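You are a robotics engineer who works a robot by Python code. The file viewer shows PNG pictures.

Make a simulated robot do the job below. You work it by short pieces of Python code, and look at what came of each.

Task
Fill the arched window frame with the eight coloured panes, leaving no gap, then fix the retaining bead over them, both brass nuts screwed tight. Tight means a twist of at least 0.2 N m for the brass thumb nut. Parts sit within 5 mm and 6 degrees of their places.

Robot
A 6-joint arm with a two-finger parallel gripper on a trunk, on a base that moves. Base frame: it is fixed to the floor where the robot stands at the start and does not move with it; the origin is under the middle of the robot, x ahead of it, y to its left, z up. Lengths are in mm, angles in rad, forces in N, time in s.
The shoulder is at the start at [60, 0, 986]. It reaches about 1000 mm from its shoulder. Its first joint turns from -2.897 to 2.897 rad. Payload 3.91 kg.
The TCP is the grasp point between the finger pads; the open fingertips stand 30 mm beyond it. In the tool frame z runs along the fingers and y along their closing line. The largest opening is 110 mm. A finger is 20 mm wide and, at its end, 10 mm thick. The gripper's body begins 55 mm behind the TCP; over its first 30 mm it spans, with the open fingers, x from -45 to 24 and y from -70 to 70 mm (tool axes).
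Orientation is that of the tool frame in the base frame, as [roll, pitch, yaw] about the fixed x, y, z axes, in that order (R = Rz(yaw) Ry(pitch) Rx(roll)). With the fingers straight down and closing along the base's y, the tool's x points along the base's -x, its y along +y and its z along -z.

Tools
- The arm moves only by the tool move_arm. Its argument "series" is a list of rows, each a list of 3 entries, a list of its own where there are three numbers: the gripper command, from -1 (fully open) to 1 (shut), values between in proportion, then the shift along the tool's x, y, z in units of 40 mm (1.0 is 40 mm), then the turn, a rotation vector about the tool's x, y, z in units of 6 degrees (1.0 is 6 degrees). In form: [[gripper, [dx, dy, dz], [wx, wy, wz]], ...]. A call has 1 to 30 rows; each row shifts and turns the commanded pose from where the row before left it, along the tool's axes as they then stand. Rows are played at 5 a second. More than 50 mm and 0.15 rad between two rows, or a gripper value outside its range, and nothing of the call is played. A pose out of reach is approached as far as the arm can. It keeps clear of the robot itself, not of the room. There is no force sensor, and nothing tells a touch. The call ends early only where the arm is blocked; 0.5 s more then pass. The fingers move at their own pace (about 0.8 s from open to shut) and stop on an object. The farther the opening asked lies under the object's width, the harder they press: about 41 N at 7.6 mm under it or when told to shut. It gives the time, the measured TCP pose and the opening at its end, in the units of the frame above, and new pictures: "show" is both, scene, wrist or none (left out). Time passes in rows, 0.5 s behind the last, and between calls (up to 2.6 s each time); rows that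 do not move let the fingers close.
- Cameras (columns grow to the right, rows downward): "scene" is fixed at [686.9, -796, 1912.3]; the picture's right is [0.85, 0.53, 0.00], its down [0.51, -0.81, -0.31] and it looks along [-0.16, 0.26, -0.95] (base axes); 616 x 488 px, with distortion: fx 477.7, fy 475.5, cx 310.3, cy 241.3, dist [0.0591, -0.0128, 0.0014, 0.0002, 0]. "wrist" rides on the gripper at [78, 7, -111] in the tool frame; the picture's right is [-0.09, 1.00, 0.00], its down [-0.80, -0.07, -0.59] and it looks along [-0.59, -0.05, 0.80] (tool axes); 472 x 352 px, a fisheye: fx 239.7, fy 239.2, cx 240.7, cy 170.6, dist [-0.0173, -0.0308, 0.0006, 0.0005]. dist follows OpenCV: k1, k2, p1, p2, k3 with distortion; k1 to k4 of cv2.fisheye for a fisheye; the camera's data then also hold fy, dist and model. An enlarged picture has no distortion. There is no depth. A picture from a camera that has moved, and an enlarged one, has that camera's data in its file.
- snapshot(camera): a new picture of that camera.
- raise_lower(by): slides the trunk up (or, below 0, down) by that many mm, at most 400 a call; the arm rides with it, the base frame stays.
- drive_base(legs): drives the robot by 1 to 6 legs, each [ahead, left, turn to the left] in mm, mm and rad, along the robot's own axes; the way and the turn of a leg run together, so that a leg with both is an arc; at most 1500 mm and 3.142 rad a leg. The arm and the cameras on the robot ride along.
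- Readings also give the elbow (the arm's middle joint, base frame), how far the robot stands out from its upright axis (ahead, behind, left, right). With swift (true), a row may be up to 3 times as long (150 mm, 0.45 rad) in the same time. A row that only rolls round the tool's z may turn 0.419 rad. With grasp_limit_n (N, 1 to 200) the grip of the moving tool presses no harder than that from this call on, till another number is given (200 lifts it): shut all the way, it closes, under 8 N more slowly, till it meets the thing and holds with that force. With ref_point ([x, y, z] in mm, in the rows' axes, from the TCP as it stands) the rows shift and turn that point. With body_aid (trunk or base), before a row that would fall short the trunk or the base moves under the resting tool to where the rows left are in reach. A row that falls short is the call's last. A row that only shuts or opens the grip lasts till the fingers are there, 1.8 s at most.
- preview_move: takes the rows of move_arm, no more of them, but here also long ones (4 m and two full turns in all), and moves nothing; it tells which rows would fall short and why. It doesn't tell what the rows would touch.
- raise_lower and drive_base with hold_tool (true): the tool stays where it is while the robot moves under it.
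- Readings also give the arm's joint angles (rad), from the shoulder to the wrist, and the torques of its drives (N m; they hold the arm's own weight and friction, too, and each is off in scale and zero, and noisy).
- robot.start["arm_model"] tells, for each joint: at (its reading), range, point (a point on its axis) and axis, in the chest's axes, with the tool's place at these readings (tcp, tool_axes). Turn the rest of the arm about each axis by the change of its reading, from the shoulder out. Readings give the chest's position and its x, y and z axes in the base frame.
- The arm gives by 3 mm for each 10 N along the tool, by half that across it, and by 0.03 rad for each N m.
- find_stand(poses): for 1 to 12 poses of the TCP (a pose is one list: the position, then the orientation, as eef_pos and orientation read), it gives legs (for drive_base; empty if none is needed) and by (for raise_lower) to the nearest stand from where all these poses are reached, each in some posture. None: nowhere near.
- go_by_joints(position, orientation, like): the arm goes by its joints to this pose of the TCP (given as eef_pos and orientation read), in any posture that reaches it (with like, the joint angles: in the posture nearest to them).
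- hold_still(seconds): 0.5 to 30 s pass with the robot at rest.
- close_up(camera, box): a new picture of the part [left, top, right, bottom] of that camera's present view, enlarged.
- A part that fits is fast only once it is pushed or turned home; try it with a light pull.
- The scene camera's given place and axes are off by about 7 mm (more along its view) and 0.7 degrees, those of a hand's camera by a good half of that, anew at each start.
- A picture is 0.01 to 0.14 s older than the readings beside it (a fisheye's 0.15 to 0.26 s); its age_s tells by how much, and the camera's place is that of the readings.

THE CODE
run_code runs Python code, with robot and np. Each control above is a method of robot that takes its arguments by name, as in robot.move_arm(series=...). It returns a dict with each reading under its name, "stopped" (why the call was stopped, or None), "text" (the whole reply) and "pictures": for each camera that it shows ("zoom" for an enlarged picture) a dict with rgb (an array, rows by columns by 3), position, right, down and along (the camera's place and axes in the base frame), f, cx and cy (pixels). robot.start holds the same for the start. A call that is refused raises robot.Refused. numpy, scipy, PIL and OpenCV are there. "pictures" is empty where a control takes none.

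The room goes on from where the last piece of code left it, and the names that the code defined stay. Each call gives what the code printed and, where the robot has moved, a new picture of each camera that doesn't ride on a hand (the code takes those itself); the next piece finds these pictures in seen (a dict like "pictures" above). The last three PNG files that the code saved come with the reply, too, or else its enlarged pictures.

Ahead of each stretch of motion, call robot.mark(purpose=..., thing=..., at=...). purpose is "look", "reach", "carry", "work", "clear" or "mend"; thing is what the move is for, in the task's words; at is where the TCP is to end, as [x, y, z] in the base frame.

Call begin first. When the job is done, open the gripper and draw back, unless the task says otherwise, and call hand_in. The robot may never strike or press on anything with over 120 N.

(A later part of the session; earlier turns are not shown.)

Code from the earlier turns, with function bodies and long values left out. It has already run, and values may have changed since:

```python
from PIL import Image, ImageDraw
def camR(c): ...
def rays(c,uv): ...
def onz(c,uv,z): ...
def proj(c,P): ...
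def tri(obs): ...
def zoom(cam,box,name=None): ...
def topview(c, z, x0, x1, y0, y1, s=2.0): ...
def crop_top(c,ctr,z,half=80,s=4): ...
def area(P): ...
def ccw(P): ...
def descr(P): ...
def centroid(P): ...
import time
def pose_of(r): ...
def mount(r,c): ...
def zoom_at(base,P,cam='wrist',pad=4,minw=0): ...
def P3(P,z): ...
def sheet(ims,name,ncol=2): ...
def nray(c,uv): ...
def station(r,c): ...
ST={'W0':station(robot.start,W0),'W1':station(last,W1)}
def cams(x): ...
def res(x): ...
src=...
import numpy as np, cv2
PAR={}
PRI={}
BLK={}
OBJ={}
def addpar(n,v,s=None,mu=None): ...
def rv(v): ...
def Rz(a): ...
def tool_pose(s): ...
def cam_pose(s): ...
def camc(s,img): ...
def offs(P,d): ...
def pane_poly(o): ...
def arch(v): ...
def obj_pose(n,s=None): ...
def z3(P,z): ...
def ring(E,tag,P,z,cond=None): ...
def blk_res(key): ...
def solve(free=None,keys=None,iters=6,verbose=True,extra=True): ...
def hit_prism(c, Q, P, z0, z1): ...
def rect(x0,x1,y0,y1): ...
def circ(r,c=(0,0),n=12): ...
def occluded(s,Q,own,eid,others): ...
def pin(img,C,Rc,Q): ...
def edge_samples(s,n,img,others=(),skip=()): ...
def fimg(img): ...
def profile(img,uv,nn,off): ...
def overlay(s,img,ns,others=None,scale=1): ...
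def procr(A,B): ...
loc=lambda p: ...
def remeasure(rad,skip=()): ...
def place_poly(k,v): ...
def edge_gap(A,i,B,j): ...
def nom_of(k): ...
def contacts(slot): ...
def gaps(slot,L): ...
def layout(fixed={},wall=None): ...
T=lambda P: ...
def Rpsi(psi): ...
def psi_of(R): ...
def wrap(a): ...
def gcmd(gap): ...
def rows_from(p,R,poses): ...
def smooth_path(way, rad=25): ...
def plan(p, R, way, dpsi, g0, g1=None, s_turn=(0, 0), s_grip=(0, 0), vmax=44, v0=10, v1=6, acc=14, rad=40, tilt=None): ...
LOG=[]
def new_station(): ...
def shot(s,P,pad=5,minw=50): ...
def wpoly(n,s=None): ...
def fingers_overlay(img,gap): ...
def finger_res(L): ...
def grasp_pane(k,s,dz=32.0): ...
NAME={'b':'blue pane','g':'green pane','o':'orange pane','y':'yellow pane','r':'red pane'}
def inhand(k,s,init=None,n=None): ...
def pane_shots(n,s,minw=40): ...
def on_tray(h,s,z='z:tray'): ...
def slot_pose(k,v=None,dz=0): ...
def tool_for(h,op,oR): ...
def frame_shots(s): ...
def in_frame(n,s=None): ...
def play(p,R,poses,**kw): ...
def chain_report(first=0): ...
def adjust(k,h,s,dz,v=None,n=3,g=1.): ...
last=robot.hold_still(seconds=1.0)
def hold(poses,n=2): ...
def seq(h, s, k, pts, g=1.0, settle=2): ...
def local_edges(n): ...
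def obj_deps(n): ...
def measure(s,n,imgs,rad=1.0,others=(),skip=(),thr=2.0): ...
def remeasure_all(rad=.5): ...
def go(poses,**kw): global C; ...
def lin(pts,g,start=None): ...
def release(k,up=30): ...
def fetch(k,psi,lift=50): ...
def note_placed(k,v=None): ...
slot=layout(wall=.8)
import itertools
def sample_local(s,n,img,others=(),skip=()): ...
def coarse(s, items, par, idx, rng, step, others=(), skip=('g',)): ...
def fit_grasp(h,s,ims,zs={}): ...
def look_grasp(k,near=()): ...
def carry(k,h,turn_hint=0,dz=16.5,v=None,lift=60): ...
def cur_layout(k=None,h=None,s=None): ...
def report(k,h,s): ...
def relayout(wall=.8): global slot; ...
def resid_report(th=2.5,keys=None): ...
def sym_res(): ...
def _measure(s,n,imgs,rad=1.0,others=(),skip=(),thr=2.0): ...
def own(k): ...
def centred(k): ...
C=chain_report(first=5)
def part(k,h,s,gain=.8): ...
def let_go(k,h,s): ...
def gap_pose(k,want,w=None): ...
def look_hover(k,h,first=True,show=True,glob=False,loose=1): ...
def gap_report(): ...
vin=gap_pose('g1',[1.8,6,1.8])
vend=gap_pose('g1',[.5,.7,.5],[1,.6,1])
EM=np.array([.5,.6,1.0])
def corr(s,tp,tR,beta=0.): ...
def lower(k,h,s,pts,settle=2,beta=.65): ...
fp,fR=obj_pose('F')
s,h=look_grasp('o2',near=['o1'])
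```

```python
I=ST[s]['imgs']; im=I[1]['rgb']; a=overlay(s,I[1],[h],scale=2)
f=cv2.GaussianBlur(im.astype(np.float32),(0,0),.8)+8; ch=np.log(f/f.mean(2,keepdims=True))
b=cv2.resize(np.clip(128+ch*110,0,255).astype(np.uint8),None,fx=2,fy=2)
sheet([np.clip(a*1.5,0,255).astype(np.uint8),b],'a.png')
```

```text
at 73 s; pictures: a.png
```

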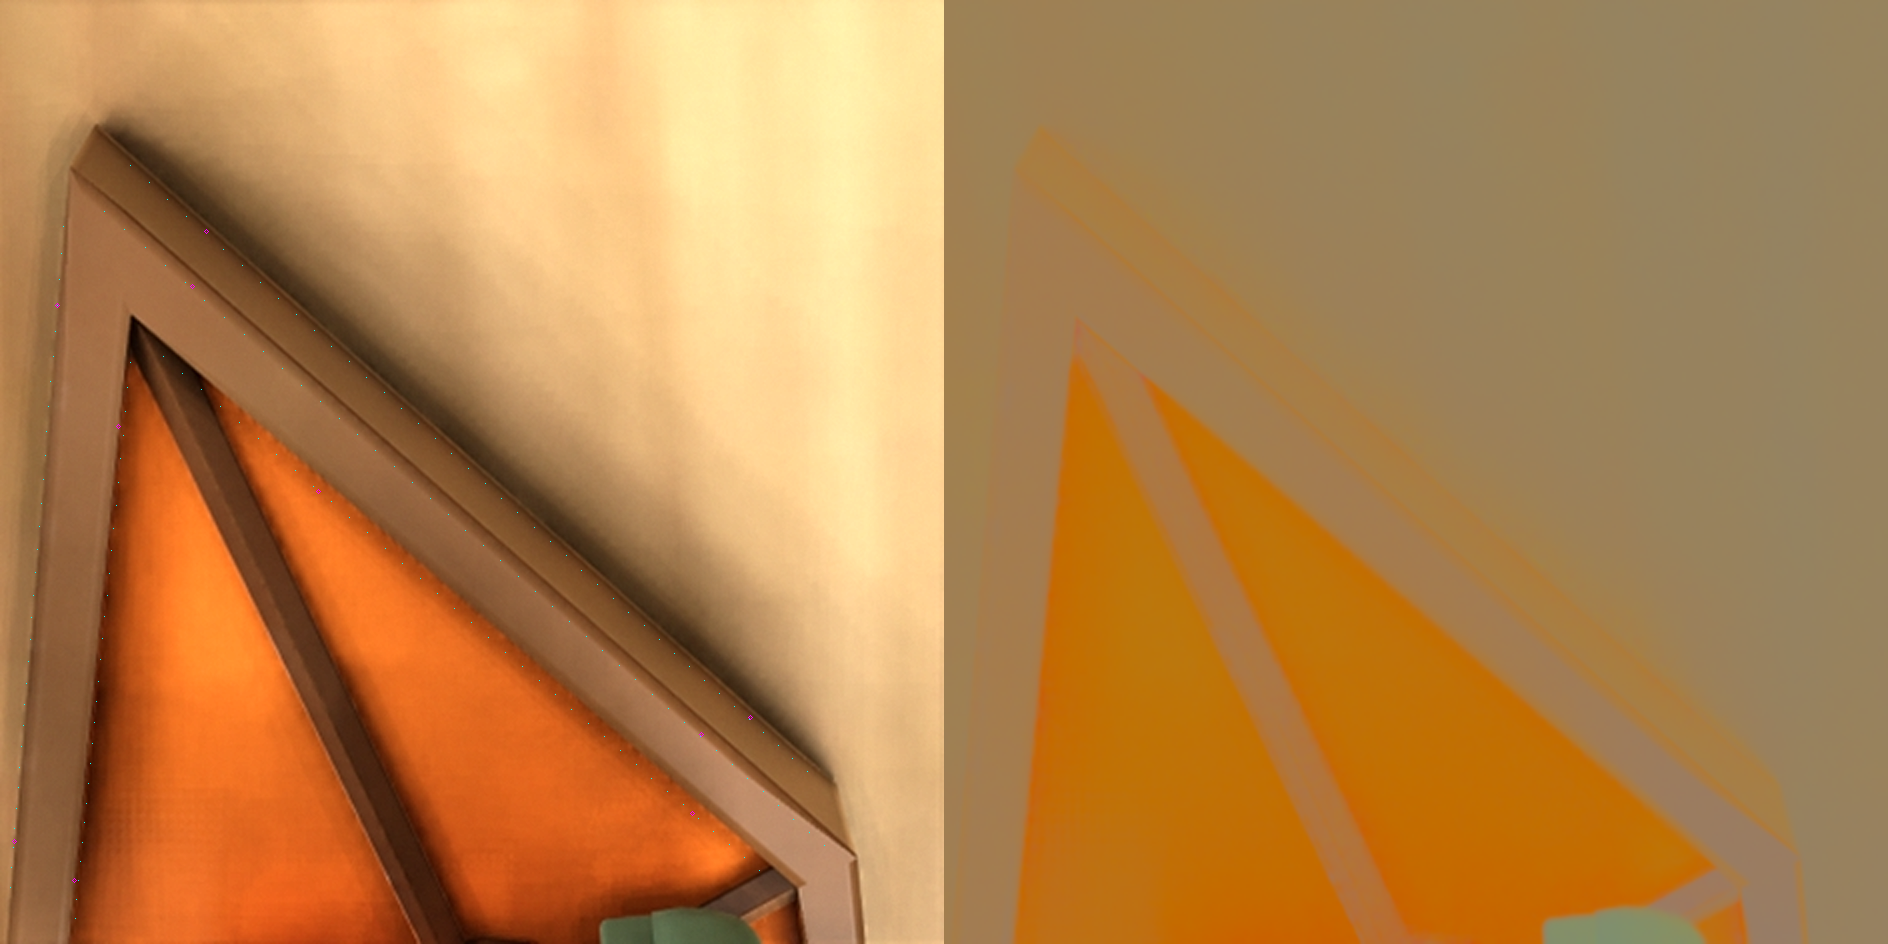

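```python
def cimg(img):
    if 'ch' not in img:
        f=fimg(img)+8; img['ch']={'rgb':None,'fl':(np.log(f/f.mean(2,keepdims=True))*110).astype(np.float32)}
    return img['ch']
m_src=src[src.index('def measure('):src.index('def overlay(')].replace('def measure(','def _m0(').replace("pr=profile(img,uv,nn,off)","pr=profile(cimg(img) if (eid[0] in 'ig' and OBJ[n]['kind']=='pane') else img,uv,nn,off)")
exec(m_src)
def sample_local(s,n,img,others=(),skip=()):
    C_,Rc=cam_pose(s); p,R=obj_pose(n,s); E=local_edges(n); out={0:([],[]),1:([],[])}
    for eid,k,uv,t,dist in edge_samples(s,n,img,others,skip):
        if k=='C': continue
        uv=uv[::3]; t=t[::3]; d=np.c_[(uv-[img['cx'],img['cy']])/img['f'],np.ones(len(uv))]@Rc.T@R; c=(C_-p)@R
        j=int(eid[0] in 'ig' and OBJ[n]['kind']=='pane')
        out[j][0].append(c+d*((E[eid][1][2]-c[2])/d[:,2])[:,None]); out[j][1].append(np.c_[-t[:,1],t[:,0]])
    return [(j,np.concatenate(Q),np.concatenate(N)) for j,(Q,N) in out.items() if Q]
def coarse(s,items,par,idx,rng,step,others=(),skip=()):
    S=[]
    for n,img in items:
        for j,Q,N in sample_local(s,n,img,others,skip):
            G=cimg(img) if j else img
            if 'gx' not in G:
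                f=cv2.GaussianBlur(fimg(G),(0,0),.8); G['gx']=cv2.Sobel(f,-1,1,0)/8; G['gy']=cv2.Sobel(f,-1,0,1)/8
            S.append((n,img,G,Q,N,2. if j else 1.))
    def score():
        C_,Rc=cam_pose(s); tot=0; po={}
        for n,img,G,Q,N,wt in S:
            if n not in po: po[n]=obj_pose(n,s)
            p,R=po[n]; uv,_=pin(img,C_,Rc,Q@R.T+p); m=uv.astype(np.float32)[None]
            g=cv2.remap(G['gx'],m,None,cv2.INTER_LINEAR)[0]*N[:,:1]+cv2.remap(G['gy'],m,None,cv2.INTER_LINEAR)[0]*N[:,1:]
            tot+=wt*np.sqrt(np.linalg.norm(g,axis=1)).sum()
        return tot
    base=PAR[par].copy(); best=(-1,None)
    for d in itertools.product(*[np.arange(-r,r+1e-9,st) for r,st in zip(rng,step)]):
        PAR[par][idx]=base[idx]+d; sc=score()
        if sc>best[0]: best=(sc,np.array(d))
    PAR[par][idx]=base[idx]+best[1]; return best[1]
t0=time.time()
fit_grasp(h,s,I[:5],{'o1':I[5]})
PAR['gdim'][:]=[2.0,4.0]
remeasure_all(.7); solve(iters=4); print(time.time()-t0)
for k in ['mount','z:tray','z:frame','z:pane','pdim','gdim','fdim','fin','po:'+h]: print(k,PAR[k])
```

```text
n 85 med 0.68 out>3 0
W28 coarse [0. 0. 2. 0.] expected [  0.986   0.    -33.428   2.319  -0.      0.002] in hand [  1.033   0.04  -32.212   2.32   -0.002  -0.004] tool-cmd [-0.664  1.241  0.314]
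n 4598 med 0.41 out>3 84
17.0663480758667
mount [ 5.075  1.568 -2.172 -0.001 -0.001  0.013]
z:tray [797.357]
z:frame [797.419]
z:pane [797.569]
pdim [11.409  4.132  7.903 14.   ]
gdim [2.258 3.979]
fdim [11.539 16.727  2.844 24.   ]
fin [102.517 145.827  64.299 209.11  247.275]
po:o2@W28 [  0.994   0.097 -32.504   2.32   -0.005  -0.006]
at 73 s; pictures: a.png
```

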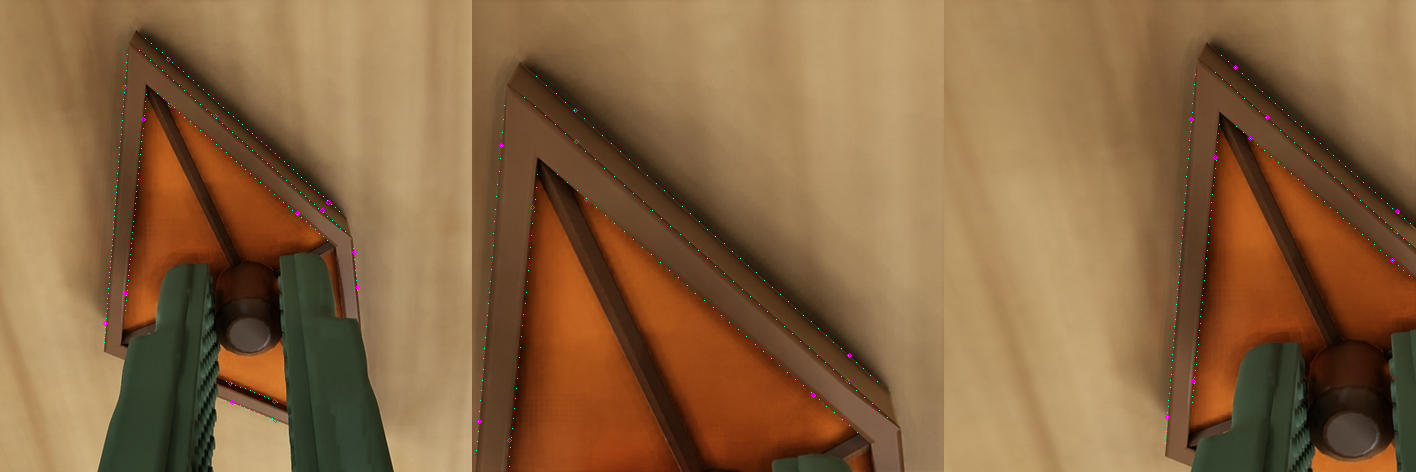

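```python
remeasure_all(.45); solve(iters=4); relayout()
for k in ['mount','z:tray','z:frame','z:pane','pdim','gdim','fdim','fin','po:'+h]: print(k,PAR[k])
for t_ in 'bghoyr': print(t_,*descr(PAR['sh:'+t_].reshape(-1,2)))
gap_report()
sheet([overlay(s,I[1],[h],scale=1.7),overlay(s,I[0],[h],scale=1.7)],'a.png')
```

```text
n 4598 med 0.38 out>3 37
mount [ 5.087  1.591 -2.154 -0.002 -0.002  0.013]
z:tray [797.443]
z:frame [797.381]
z:pane [797.487]
pdim [11.402  4.145  7.917 14.   ]
gdim [2.196 4.042]
fdim [11.54  16.713  2.853 24.   ]
fin [102.506 145.87   64.307 209.126 247.299]
po:o2@W28 [  0.929   0.11  -32.413   2.32   -0.004  -0.006]
b [41.248 71.555 79.763 80.188 84.426] [135.048  89.934 134.081  78.881 102.056]
g [71.867 72.52  81.258 79.342] [ 46.068 148.817  45.134 119.981]
h [72.523 71.869 79.325 81.219] [ 45.095 148.825  46.019 120.062]
o [81.269 73.281 62.028 69.329] [ 52.729 106.559  59.379 141.333]
y [117.082  82.857  82.84 ] [45.046 45.035 89.919]
r [80.143 69.    68.988 80.158] [ 65.86  107.91   78.324 107.905]
{'o1o20': [1.54, 1.69], 'o1r1': [1.22, 2.02], 'o1F2': [0.79, 0.79], 'g2o10': [1.14, 1.66], 'g2F4': [0.44, 1.13], 'g2F3': [0.51, 1.14], 'o2r2': [1.97, 1.41], 'o2F1': [0.78, 0.79], 'g1o22': [1.23, 1.6], 'g1F0': [0.7, 0.83], 'g1F6': [0.1, 0.16], 'b1g23': [0.52, -0.18], 'b1y1': [0.12, 0.44], 'b1r0': [1.47, 1.52], 'b1F5': [0.37, 0.35], 'b1F4': [0.27, 0.15], 'b2g12': [0.7, 0.22], 'b2y2': [1.08, 1.32], 'b2r3': [1.5, 1.32], 'b2F6': [0.52, 0.28], 'b2F5': [0.74, 0.55], 'yF5': [2.25, 1.58]}
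at 73 s; pictures: a.png
```

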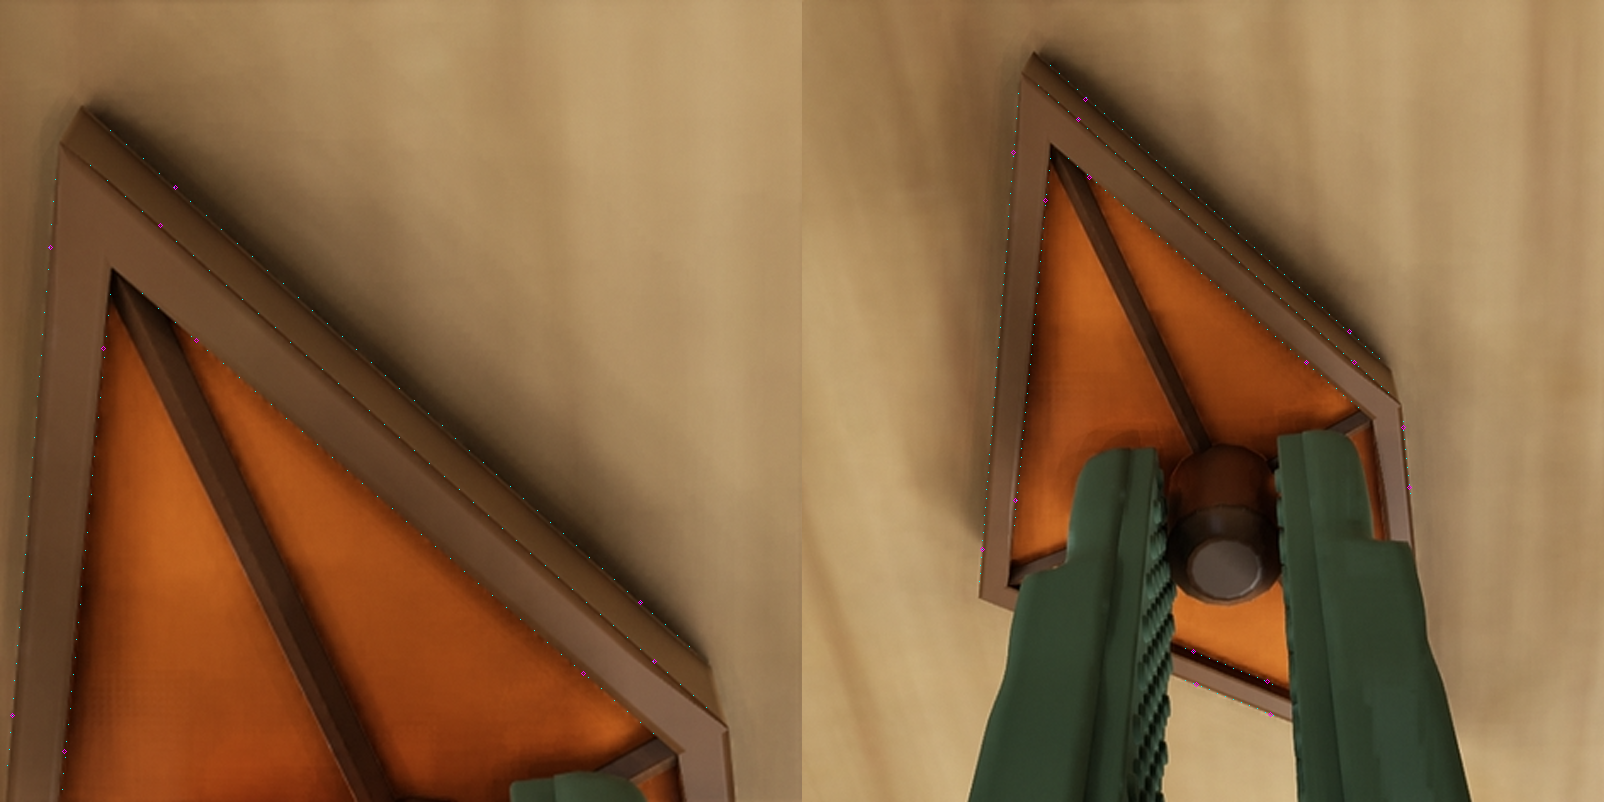

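```python
vin=gap_pose('o2',[2.2,2.2]); vend=gap_pose('o2',[.6,.6]); slot['o2']=vend
carry('o2',h,141,v=vin,dz=17)
s,h=look_hover('o2',h,loose=1.5); print('from way in',in_frame(h,s)[0][[0,1,3]]-vin)
```

```text
['o2F1', 'g1o22'] [ 1.09  -0.956 -0.002] [2.107 2.293 2.116 2.284]
['o2F1', 'g1o22'] [-0.75  -0.187 -0.002] [0.507 0.693 0.516 0.684]
turn 141.34817214052782
rows 23 t 77.4 stopped None pos [ 656.6 -398.6  846.3] err [ 1.43   0.638 -0.499] rot err [-0.004 -0.003 -0.004] gap 14.7 q [-0.611, 0.925, 0.0, 1.229, -0.003, 0.99, -1.85]
  slip [0. 0. 0.]
n 154 med 0.48 out>3 0
W29 in hand [  0.885   0.167 -32.467   2.321  -0.007  -0.015] in frame [-27.496 190.896  17.425  -0.   ] tilt [0.013 0.003] off [ 0.673 -0.659 -0.001] tool-cmd [0.59  0.886 0.477] [-0.003 -0.002 -0.002]
  gaps {'o2F1': [1.39, 1.66], 'g1o22': [1.04, 1.11]}
  pane fit 60 0.43
from way in [-1.167  0.109 -0.001]
at 77 s; pictures: scene, a.png
```

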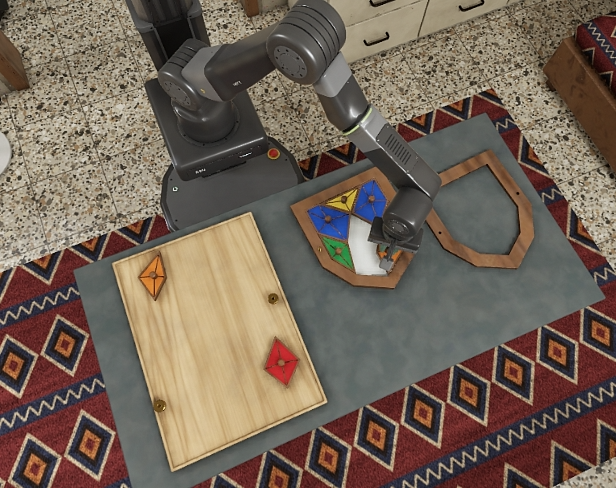

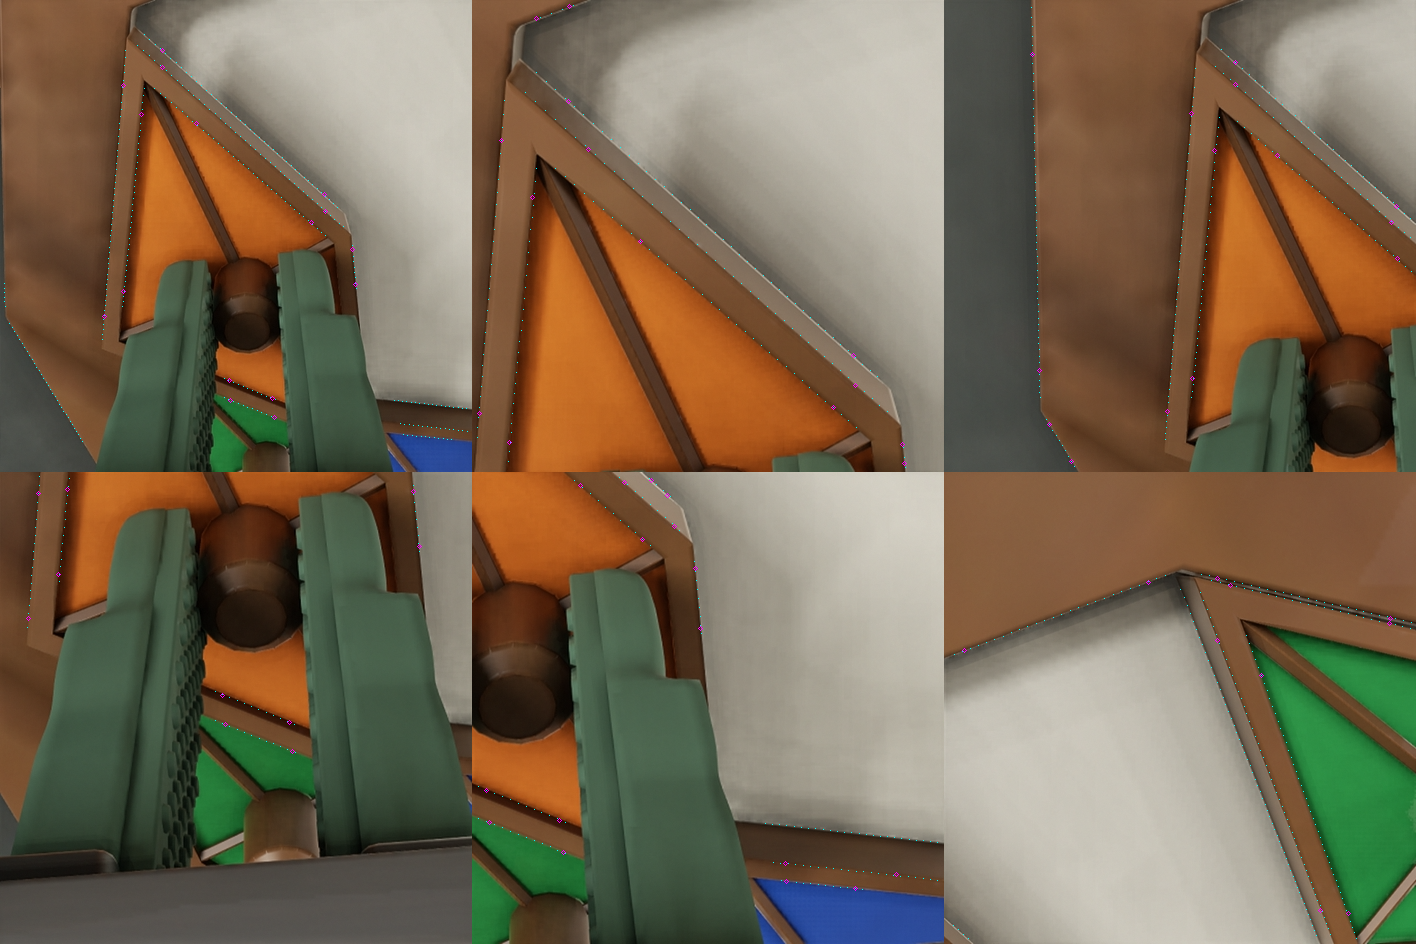

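```python
vm=vend+(vin-vend)*.65
lower('o2',h,s,[(vm,14,1),(vm,8,1),(vend,3.5,2),(vend,.3,1)])
s,h=look_hover('o2',h,loose=2); print(last['joint torques'],LOG[-2][1]['joint torques'])
```

```text
rows 7 t 78.9 stopped None pos [ 656.3 -398.1  829.1] err [ 0.033  0.285 -0.069] rot err [0.004 0.001 0.002] gap 14.7 q [-0.614, 0.953, 0.0, 1.23, -0.009, 0.967, -1.854]
  slip [0. 0. 0.]
n 160 med 0.48 out>3 0
W30 in hand [  0.983   0.177 -32.657   2.321  -0.017  -0.016] in frame [-28.061 190.997   0.298   0.008] tilt [ 0.014 -0.   ] off [ 0.108 -0.558  0.007] tool-cmd [0.109 0.534 1.171] [0.005 0.    0.004]
  gaps {'o2F1': [1.19, 0.9], 'g1o22': [0.33, 1.03]}
  pane fit 66 0.52
[-0.47, -37.13, 0.35, -4.88, -0.69, 0.08, -0.11] [-0.7, -36.28, 0.55, -5.18, -0.77, 0.13, 0.02]
at 79 s; pictures: scene, a.png
```

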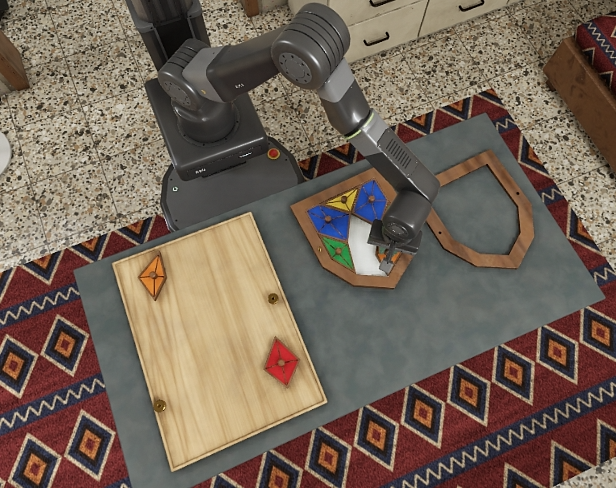

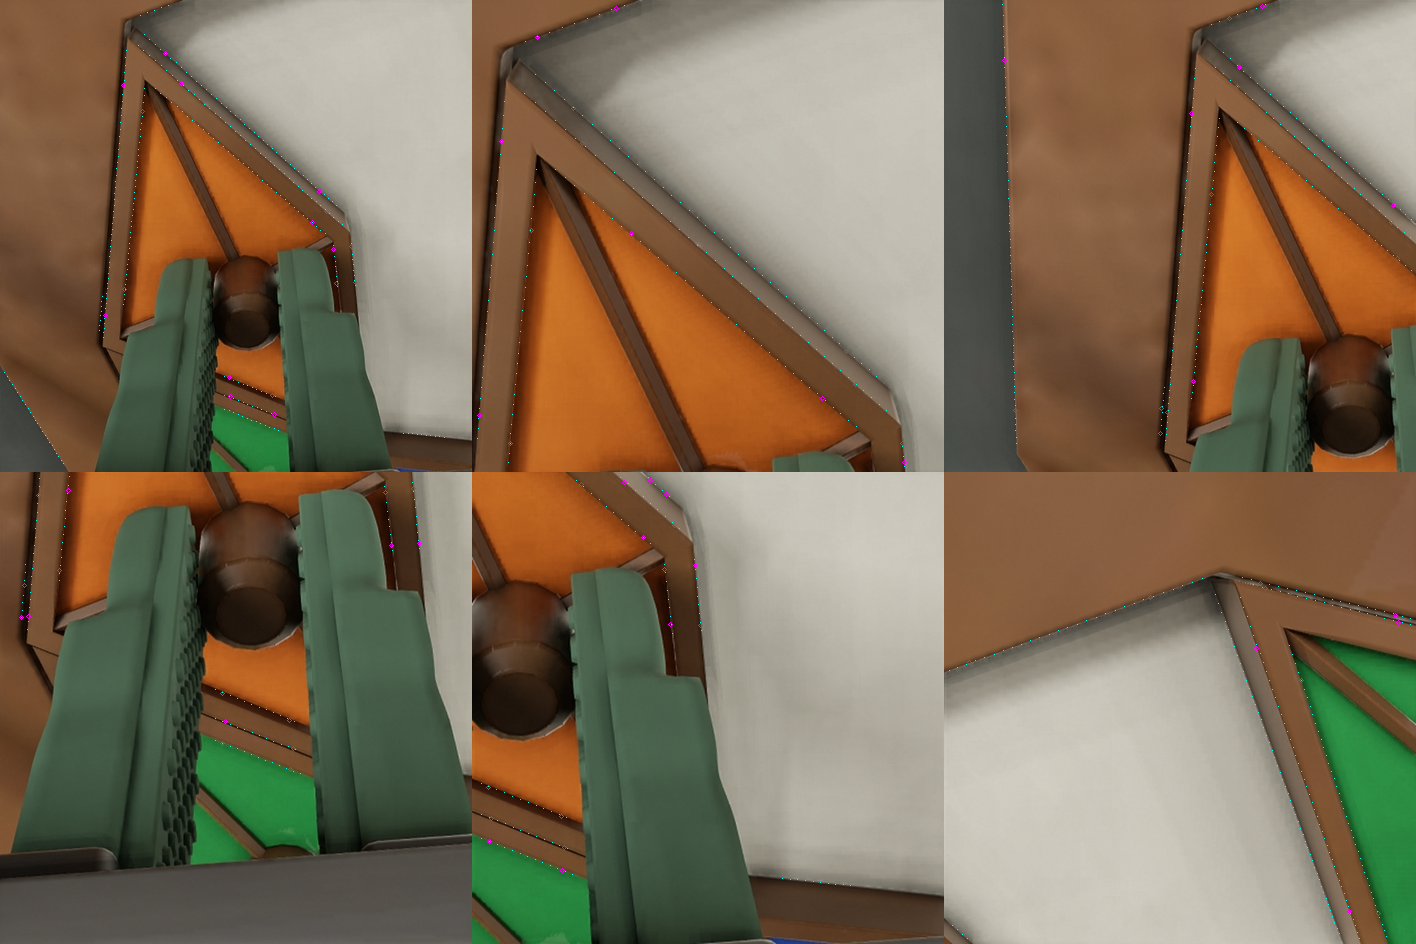

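```python
s=let_go('o2',h,s); gap_report()
fetch('o1',10)
s,h=look_grasp('o1',near=[])
```

```text
rows 1 t 79.7 stopped None pos [ 656.1 -398.3  828.6] err [-0.167  0.085 -0.569] rot err [0.004 0.001 0.002] gap 34.0 q [-0.614, 0.953, 0.0, 1.23, -0.009, 0.965, -1.854]
n 152 med 0.44 out>3 4
free height (array([-27.768, 191.109,   0.446,   0.006]), array([0.003, 0.006]))
n 5064 med 0.39 out>3 34
o2 rests at [-27.99  191.143   0.133   0.003] was [-28.061 190.997   0.008]
{'o1o20': [1.75, 1.84], 'o1r1': [1.25, 1.91], 'o1F2': [0.79, 0.79], 'g2o10': [1.21, 1.86], 'g2F4': [0.46, 1.1], 'g2F3': [0.56, 1.13], 'o2r2': [1.88, 1.45], 'o2F1': [1.13, 1.07], 'g1o22': [0.5, 0.75], 'g1F0': [0.72, 0.84], 'g1F6': [0.13, 0.19], 'b1g23': [0.55, -0.1], 'b1y1': [0.12, 0.43], 'b1r0': [1.46, 1.5], 'b1F5': [0.38, 0.35], 'b1F4': [0.28, 0.16], 'b2g12': [0.71, 0.23], 'b2y2': [1.08, 1.32], 'b2r3': [1.45, 1.33], 'b2F6': [0.54, 0.29], 'b2F5': [0.74, 0.55], 'yF5': [2.25, 1.58]}
rows 22 t 84.7 stopped None pos [ 211.6 -752.2  831. ] err [-0.827 -0.553  1.108] rot err [-0.001  0.001  0.004] gap 14.5 q [0.48, 0.726, 0.0, 1.733, -0.005, 0.684, -1.267]
n 59 med 0.46 out>3 1
W32 coarse [ 0.5  0.5 -1.   0. ] expected [  1.443   0.    -33.223  -3.109   0.001   0.   ] in hand [  2.028   0.633 -34.555  -3.107   0.001  -0.   ] tool-cmd [-1.491  0.091  1.567]
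at 85 s; pictures: scene, b.png, a.png
```

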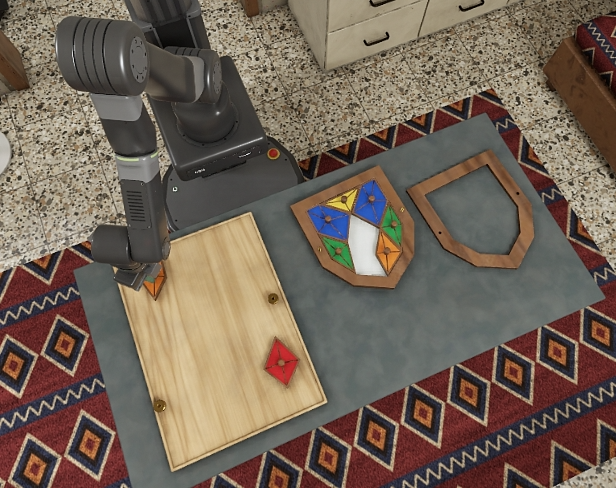

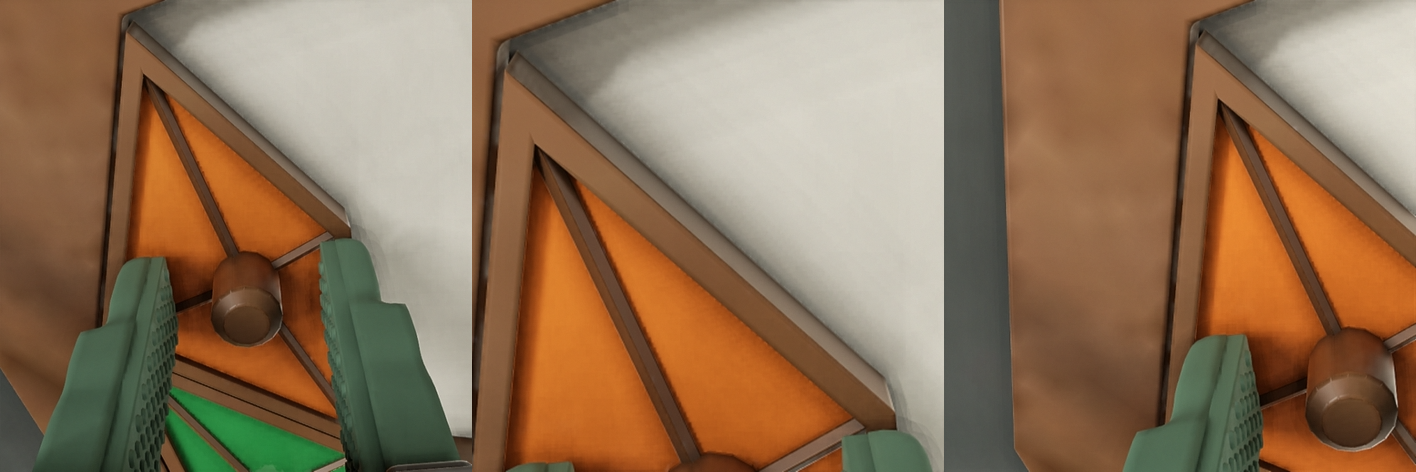

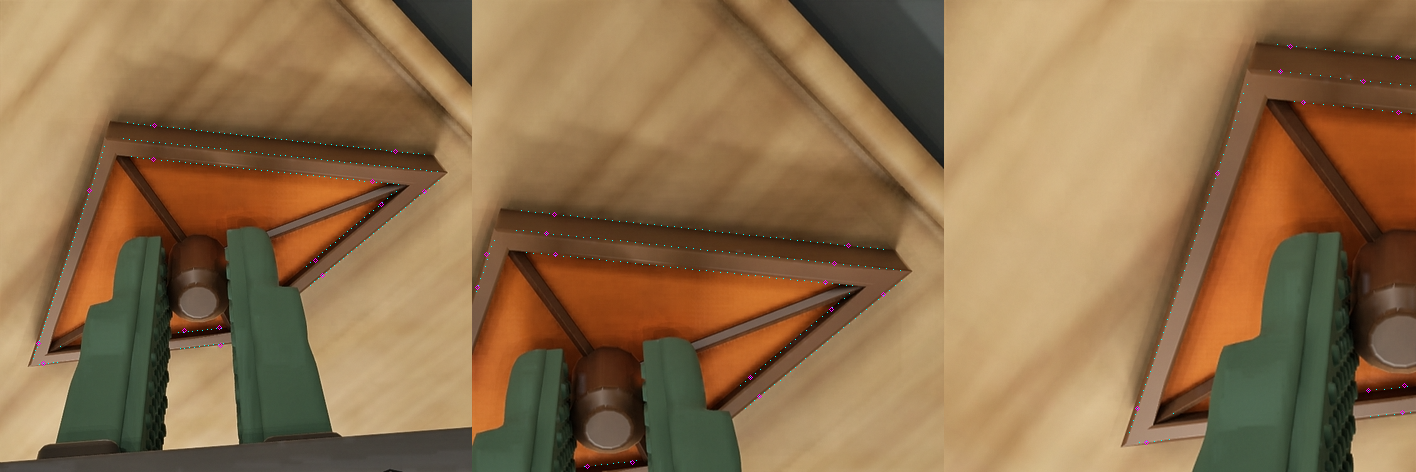

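```python
solve(iters=3); relayout()
vin=gap_pose('o1',[1.5,1.6,1.5]); vend=gap_pose('o1',[2,.7,.9],[.2,1,1]); slot['o1']=vend
carry('o1',h,47,v=vin,dz=17)
s,h=look_hover('o1',h,loose=1.5); print('from way in',in_frame(h,s)[0][[0,1,3]]-vin)
```

```text
n 5123 med 0.39 out>3 32
['o1o20', 'o1F2', 'g2o10'] [-0.244 -0.866 -0.002] [1.51  1.714 1.554 1.703 1.361 1.839]
['o1o20', 'o1F2', 'g2o10'] [ 0.625 -0.341 -0.004] [2.363 2.693 0.557 0.854 0.762 1.076]
turn 46.94725627716951
rows 19 t 88.6 stopped None pos [ 626.5 -445.5  847. ] err [-0.788  1.063 -1.847] rot err [-0.002 -0.004 -0.002] gap 14.5 q [-0.525, 0.885, 0.0, 1.307, 0.002, 0.948, -1.079]
  slip [0.   0.25 0.  ]
n 240 med 0.53 out>3 6
W33 in hand [  1.906   0.764 -34.443  -3.106   0.004  -0.009] in frame [ 25.835 190.947  15.968  -0.005] tilt [0.011 0.   ] off [-1.949 -0.73   0.001] tool-cmd [ 0.427  1.007 -1.146] [ 0.    -0.004 -0.002]
  gaps {'o1o20': [0.42, 0.67], 'o1F2': [2.25, 2.44], 'g2o10': [2.39, 2.82]}
  pane fit 56 0.76
from way in [-1.08  -0.204 -0.001]
at 89 s; pictures: scene, a.png
```

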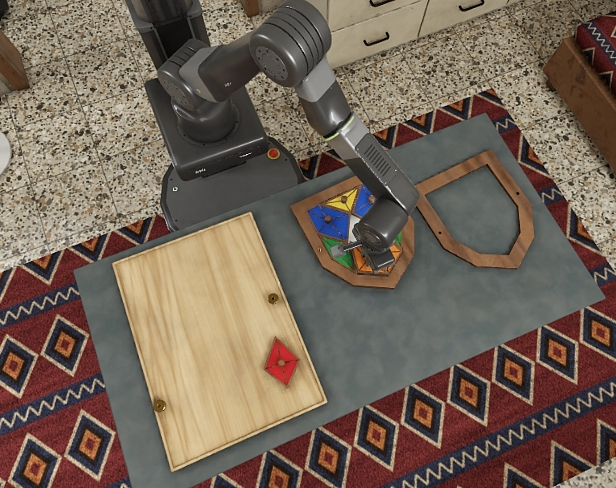

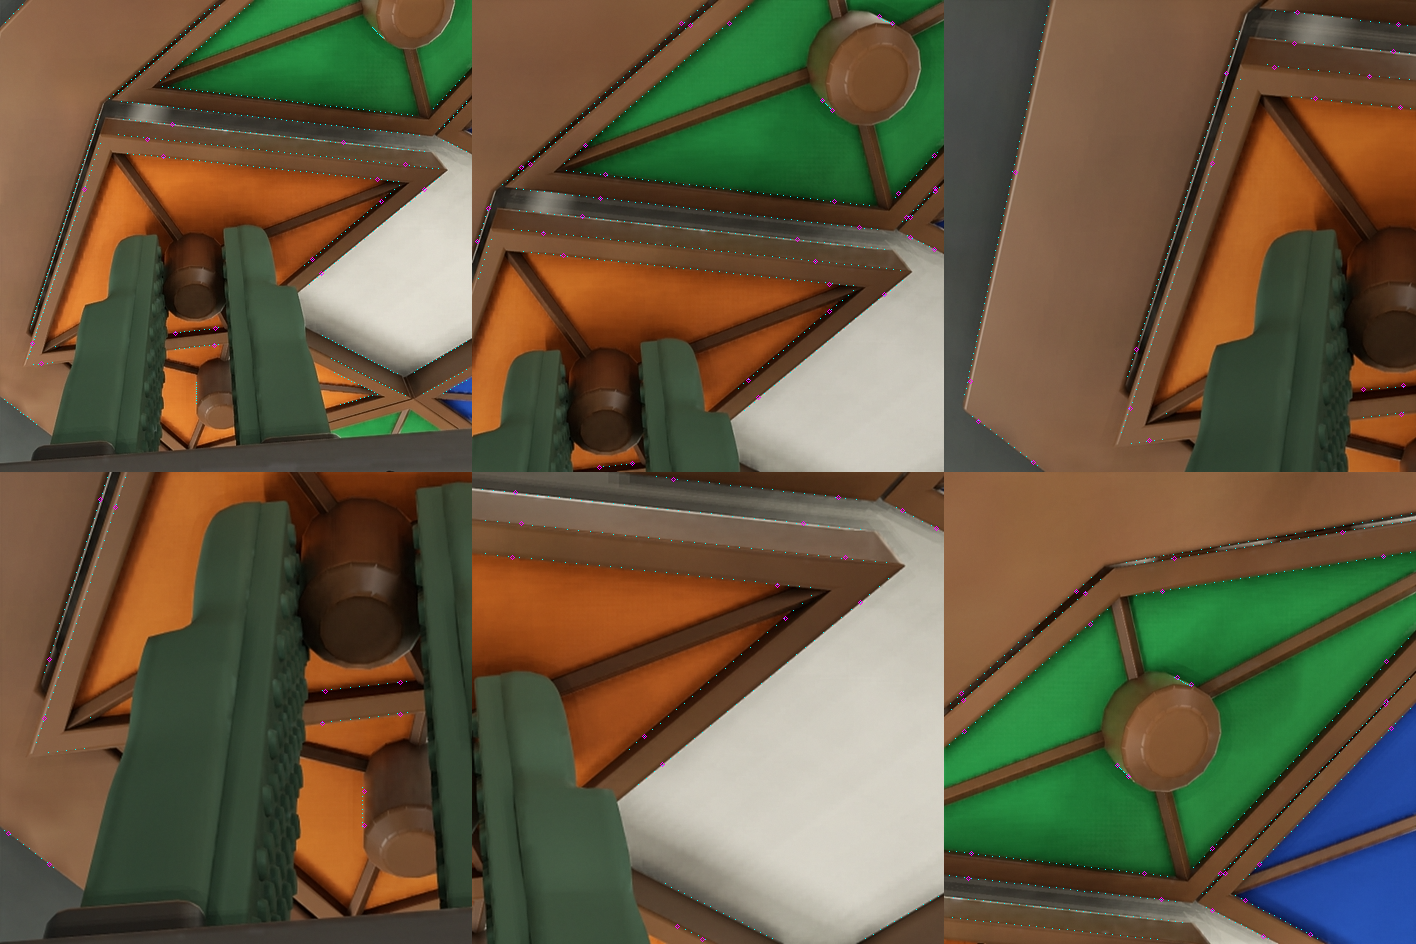

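```python
lower('o1',h,s,[(vin,15,1),(vin,13.5,1),(vin,8,1),(vend,3.5,2),(vend,.3,1)])
s,h=look_hover('o1',h,loose=2); print(last['joint torques'],LOG[-2][1]['joint torques'])
```

```text
rows 8 t 90.3 stopped None pos [ 625.8 -447.   831.5] err [-1.259  1.011  0.393] rot err [-0.001  0.002 -0.001] gap 14.5 q [-0.527, 0.915, 0.0, 1.307, -0.009, 0.929, -1.072]
  slip [ 0.    -0.5   -0.005]
n 220 med 0.53 out>3 8
W34 in hand [  1.548   0.171 -33.548  -3.107   0.005  -0.016] in frame [ 28.108 191.59    0.717  -0.007] tilt [0.006 0.006] off [ 0.324 -0.087 -0.   ] tool-cmd [0.109 1.086 0.464] [ 0.001  0.001 -0.001]
  gaps {'o1o20': [2.68, 3.04], 'o1F2': [0.45, 0.77], 'g2o10': [0.45, 0.73]}
  pane fit 48 0.64
[-0.17, -36.22, 0.12, -4.99, -0.69, 0.05, -0.03] [-0.58, -36.05, 0.27, -5.13, -0.73, 0.1, -0.09]
at 90 s; pictures: scene, a.png
```

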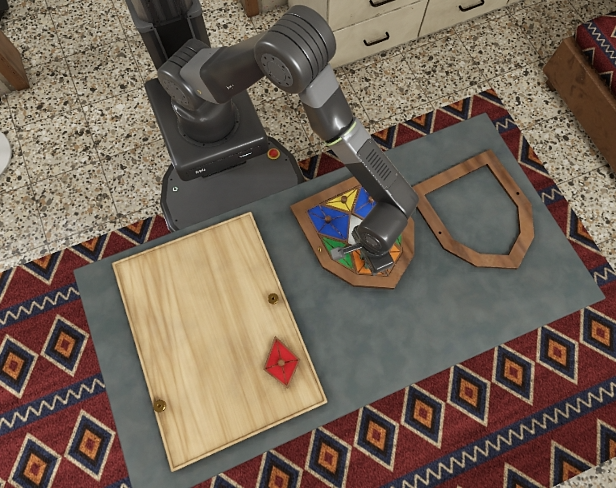

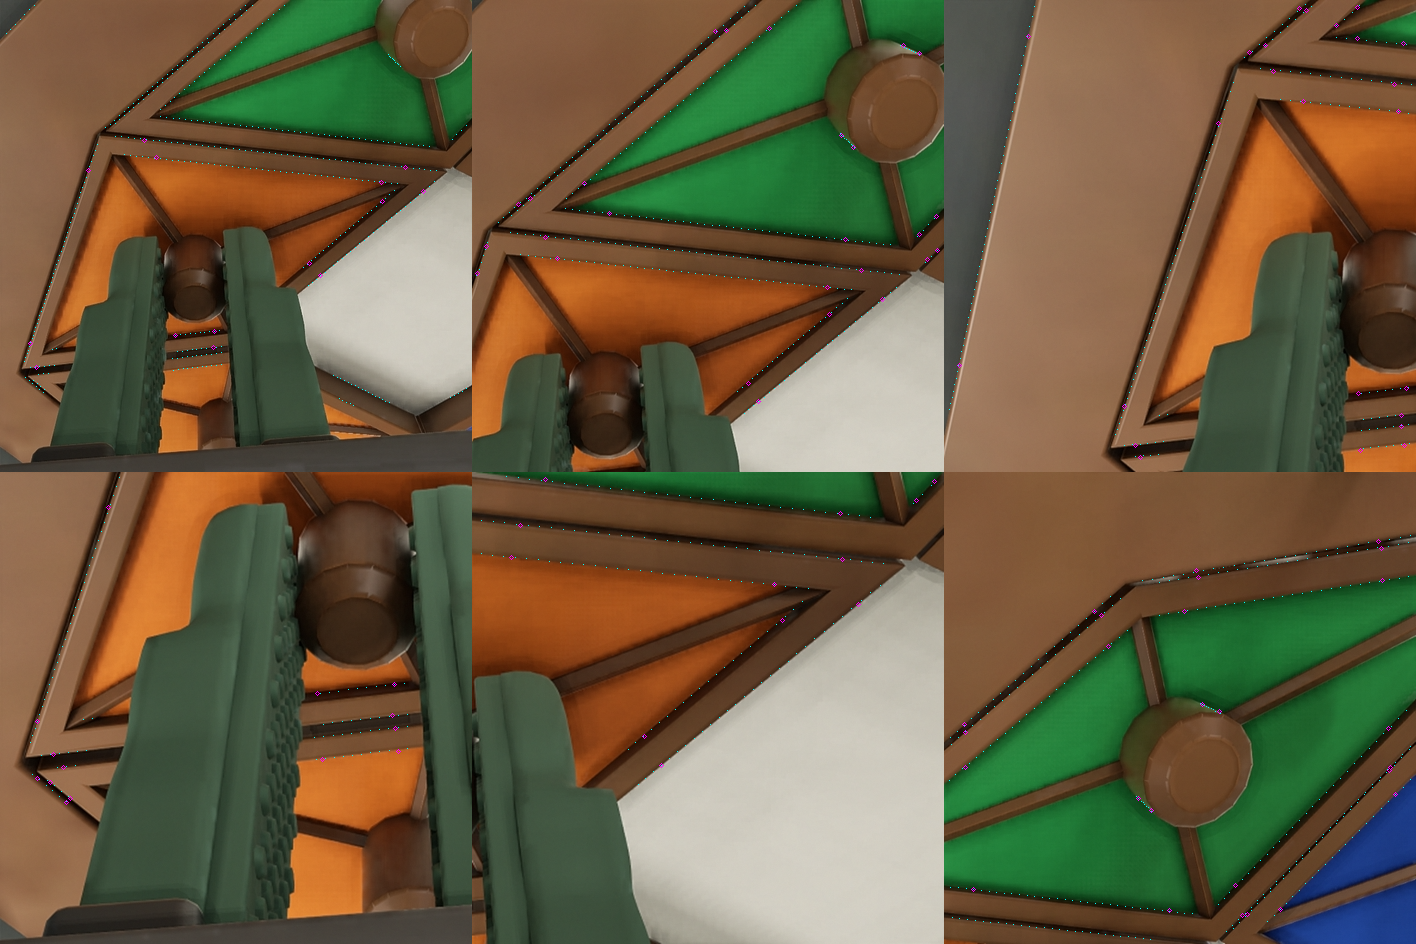

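```python
s=let_go('o1',h,s); gap_report()
fetch('r',-25)
s,h=look_grasp('r',near=[])
```

```text
rows 1 t 91.1 stopped None pos [ 625.5 -447.5  831. ] err [-1.559  0.511 -0.107] rot err [ 0.001  0.001 -0.001] gap 33.6 q [-0.527, 0.916, 0.0, 1.309, -0.01, 0.927, -1.072]
n 240 med 0.48 out>3 7
free height (array([ 28.237, 191.385,  -0.026,  -0.007]), array([0.001, 0.   ]))
n 5823 med 0.4 out>3 46
o1 rests at [ 28.313 191.388   0.166  -0.007] was [ 28.108 191.59   -0.007]
{'o1o20': [3.1, 3.44], 'o1r1': [1.29, 2.32], 'o1F2': [0.47, 0.81], 'g2o10': [0.24, 0.49], 'g2F4': [0.48, 1.13], 'g2F3': [0.62, 1.18], 'o2r2': [2.04, 1.37], 'o2F1': [1.12, 1.02], 'g1o22': [0.36, 0.69], 'g1F0': [0.8, 0.96], 'g1F6': [0.16, 0.22], 'b1g23': [0.66, -0.06], 'b1y1': [0.19, 0.46], 'b1r0': [1.53, 1.47], 'b1F5': [0.36, 0.33], 'b1F4': [0.32, 0.18], 'b2g12': [0.7, 0.25], 'b2y2': [1.09, 1.29], 'b2r3': [1.64, 1.43], 'b2F6': [0.56, 0.31], 'b2F5': [0.74, 0.55], 'yF5': [2.21, 1.6]}
rows 18 t 95.8 stopped None pos [ 585.6 -759.3  829.7] err [ 1.271 -0.881  0.119] rot err [0.005 0.001 0.006] gap 14.9 q [-0.019, 1.1, 0.0, 0.908, 0.005, 1.14, -0.164]
n 53 med 0.36 out>3 2
W36 coarse [ 1.  -0.5  0.5  0. ] expected [ -1.322   0.    -32.052  -1.896  -0.005  -0.001] in hand [ -0.174  -0.385 -31.97   -1.897  -0.02   -0.007] tool-cmd [ 1.144 -0.779 -0.51 ]
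at 96 s; pictures: scene, b.png, a.png
```

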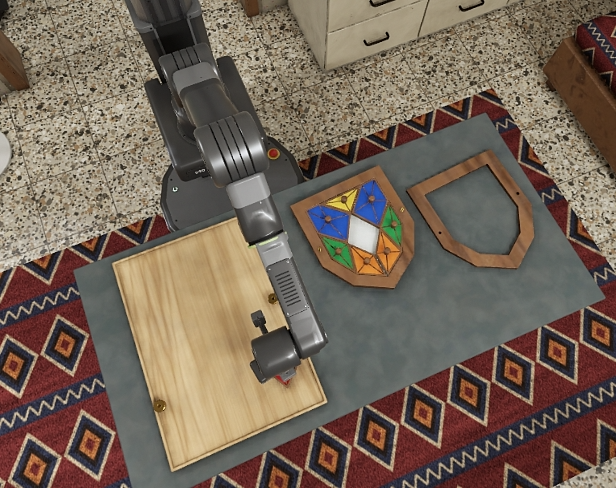

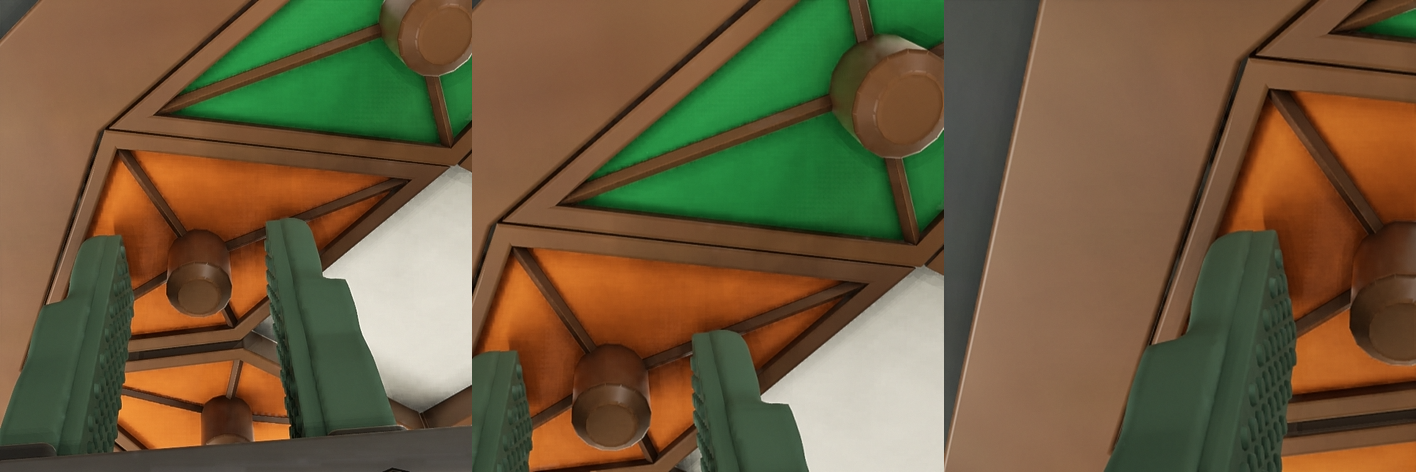

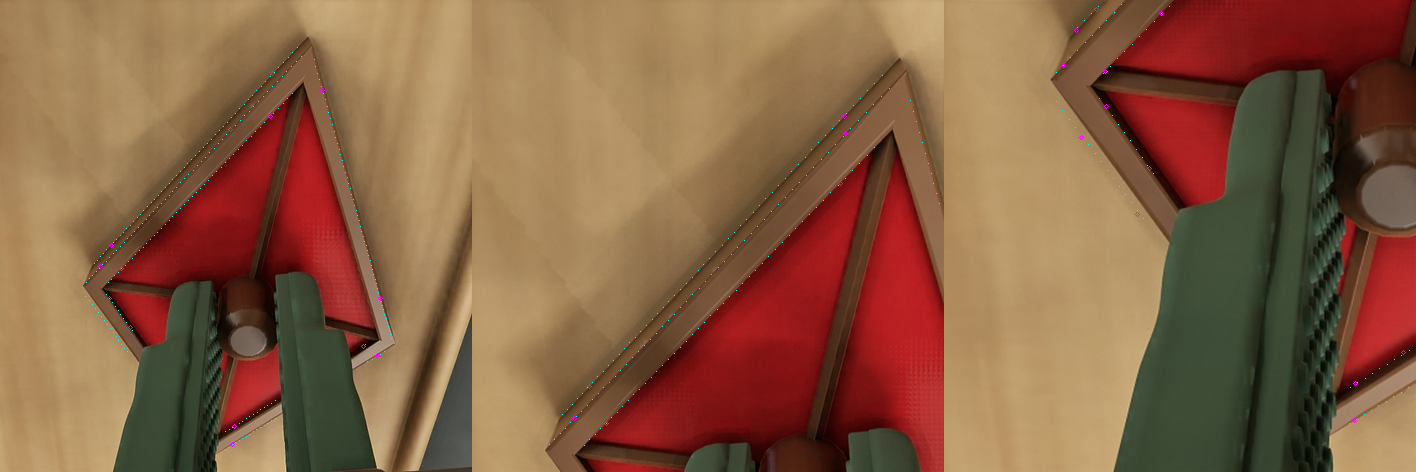

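```python
I=ST[s]['imgs']; PAR['po:'+h][:]=PRI['po:'+h][0]; PRI['po:'+h][1][4:]=.003
print(coarse(s,[(h,i) for i in I],'po:'+h,[0,1,2,3],[2,.75,2,.01],[.33,.25,.5,.005]))
print(PAR['po:'+h])
for rad in (.6,.5): measure(s,h,I,rad,skip=('k',)); solve(free=['po:'+h,'st:'+s])
print(PAR['po:'+h]); resid_report(1.2,[k for k in BLK if k[1][0]=='r'])
Image.fromarray(overlay(s,I[0],[h],scale=2.6)).save('a.png')
```

```text
[ 1.3   -0.25  -1.     0.005]
[ -0.022  -0.25  -33.052  -1.891  -0.005  -0.001]
n 55 med 0.56 out>3 2
n 55 med 0.55 out>3 2
[ -0.05   -0.183 -33.081  -1.894  -0.006  -0.005]
('S', 'r') 10 1.35 {'t1': -1.2, 't3': -2.4}
('W1', 'r') 24 0.42 {}
('W2', 'r') 24 0.43 {}
('W3', 'r') 24 0.41 {}
('W13', 'r') 4 0.42 {}
('W36', 'r@W36') 52 0.55 {'g2': 1.5}
at 96 s; pictures: a.png
```

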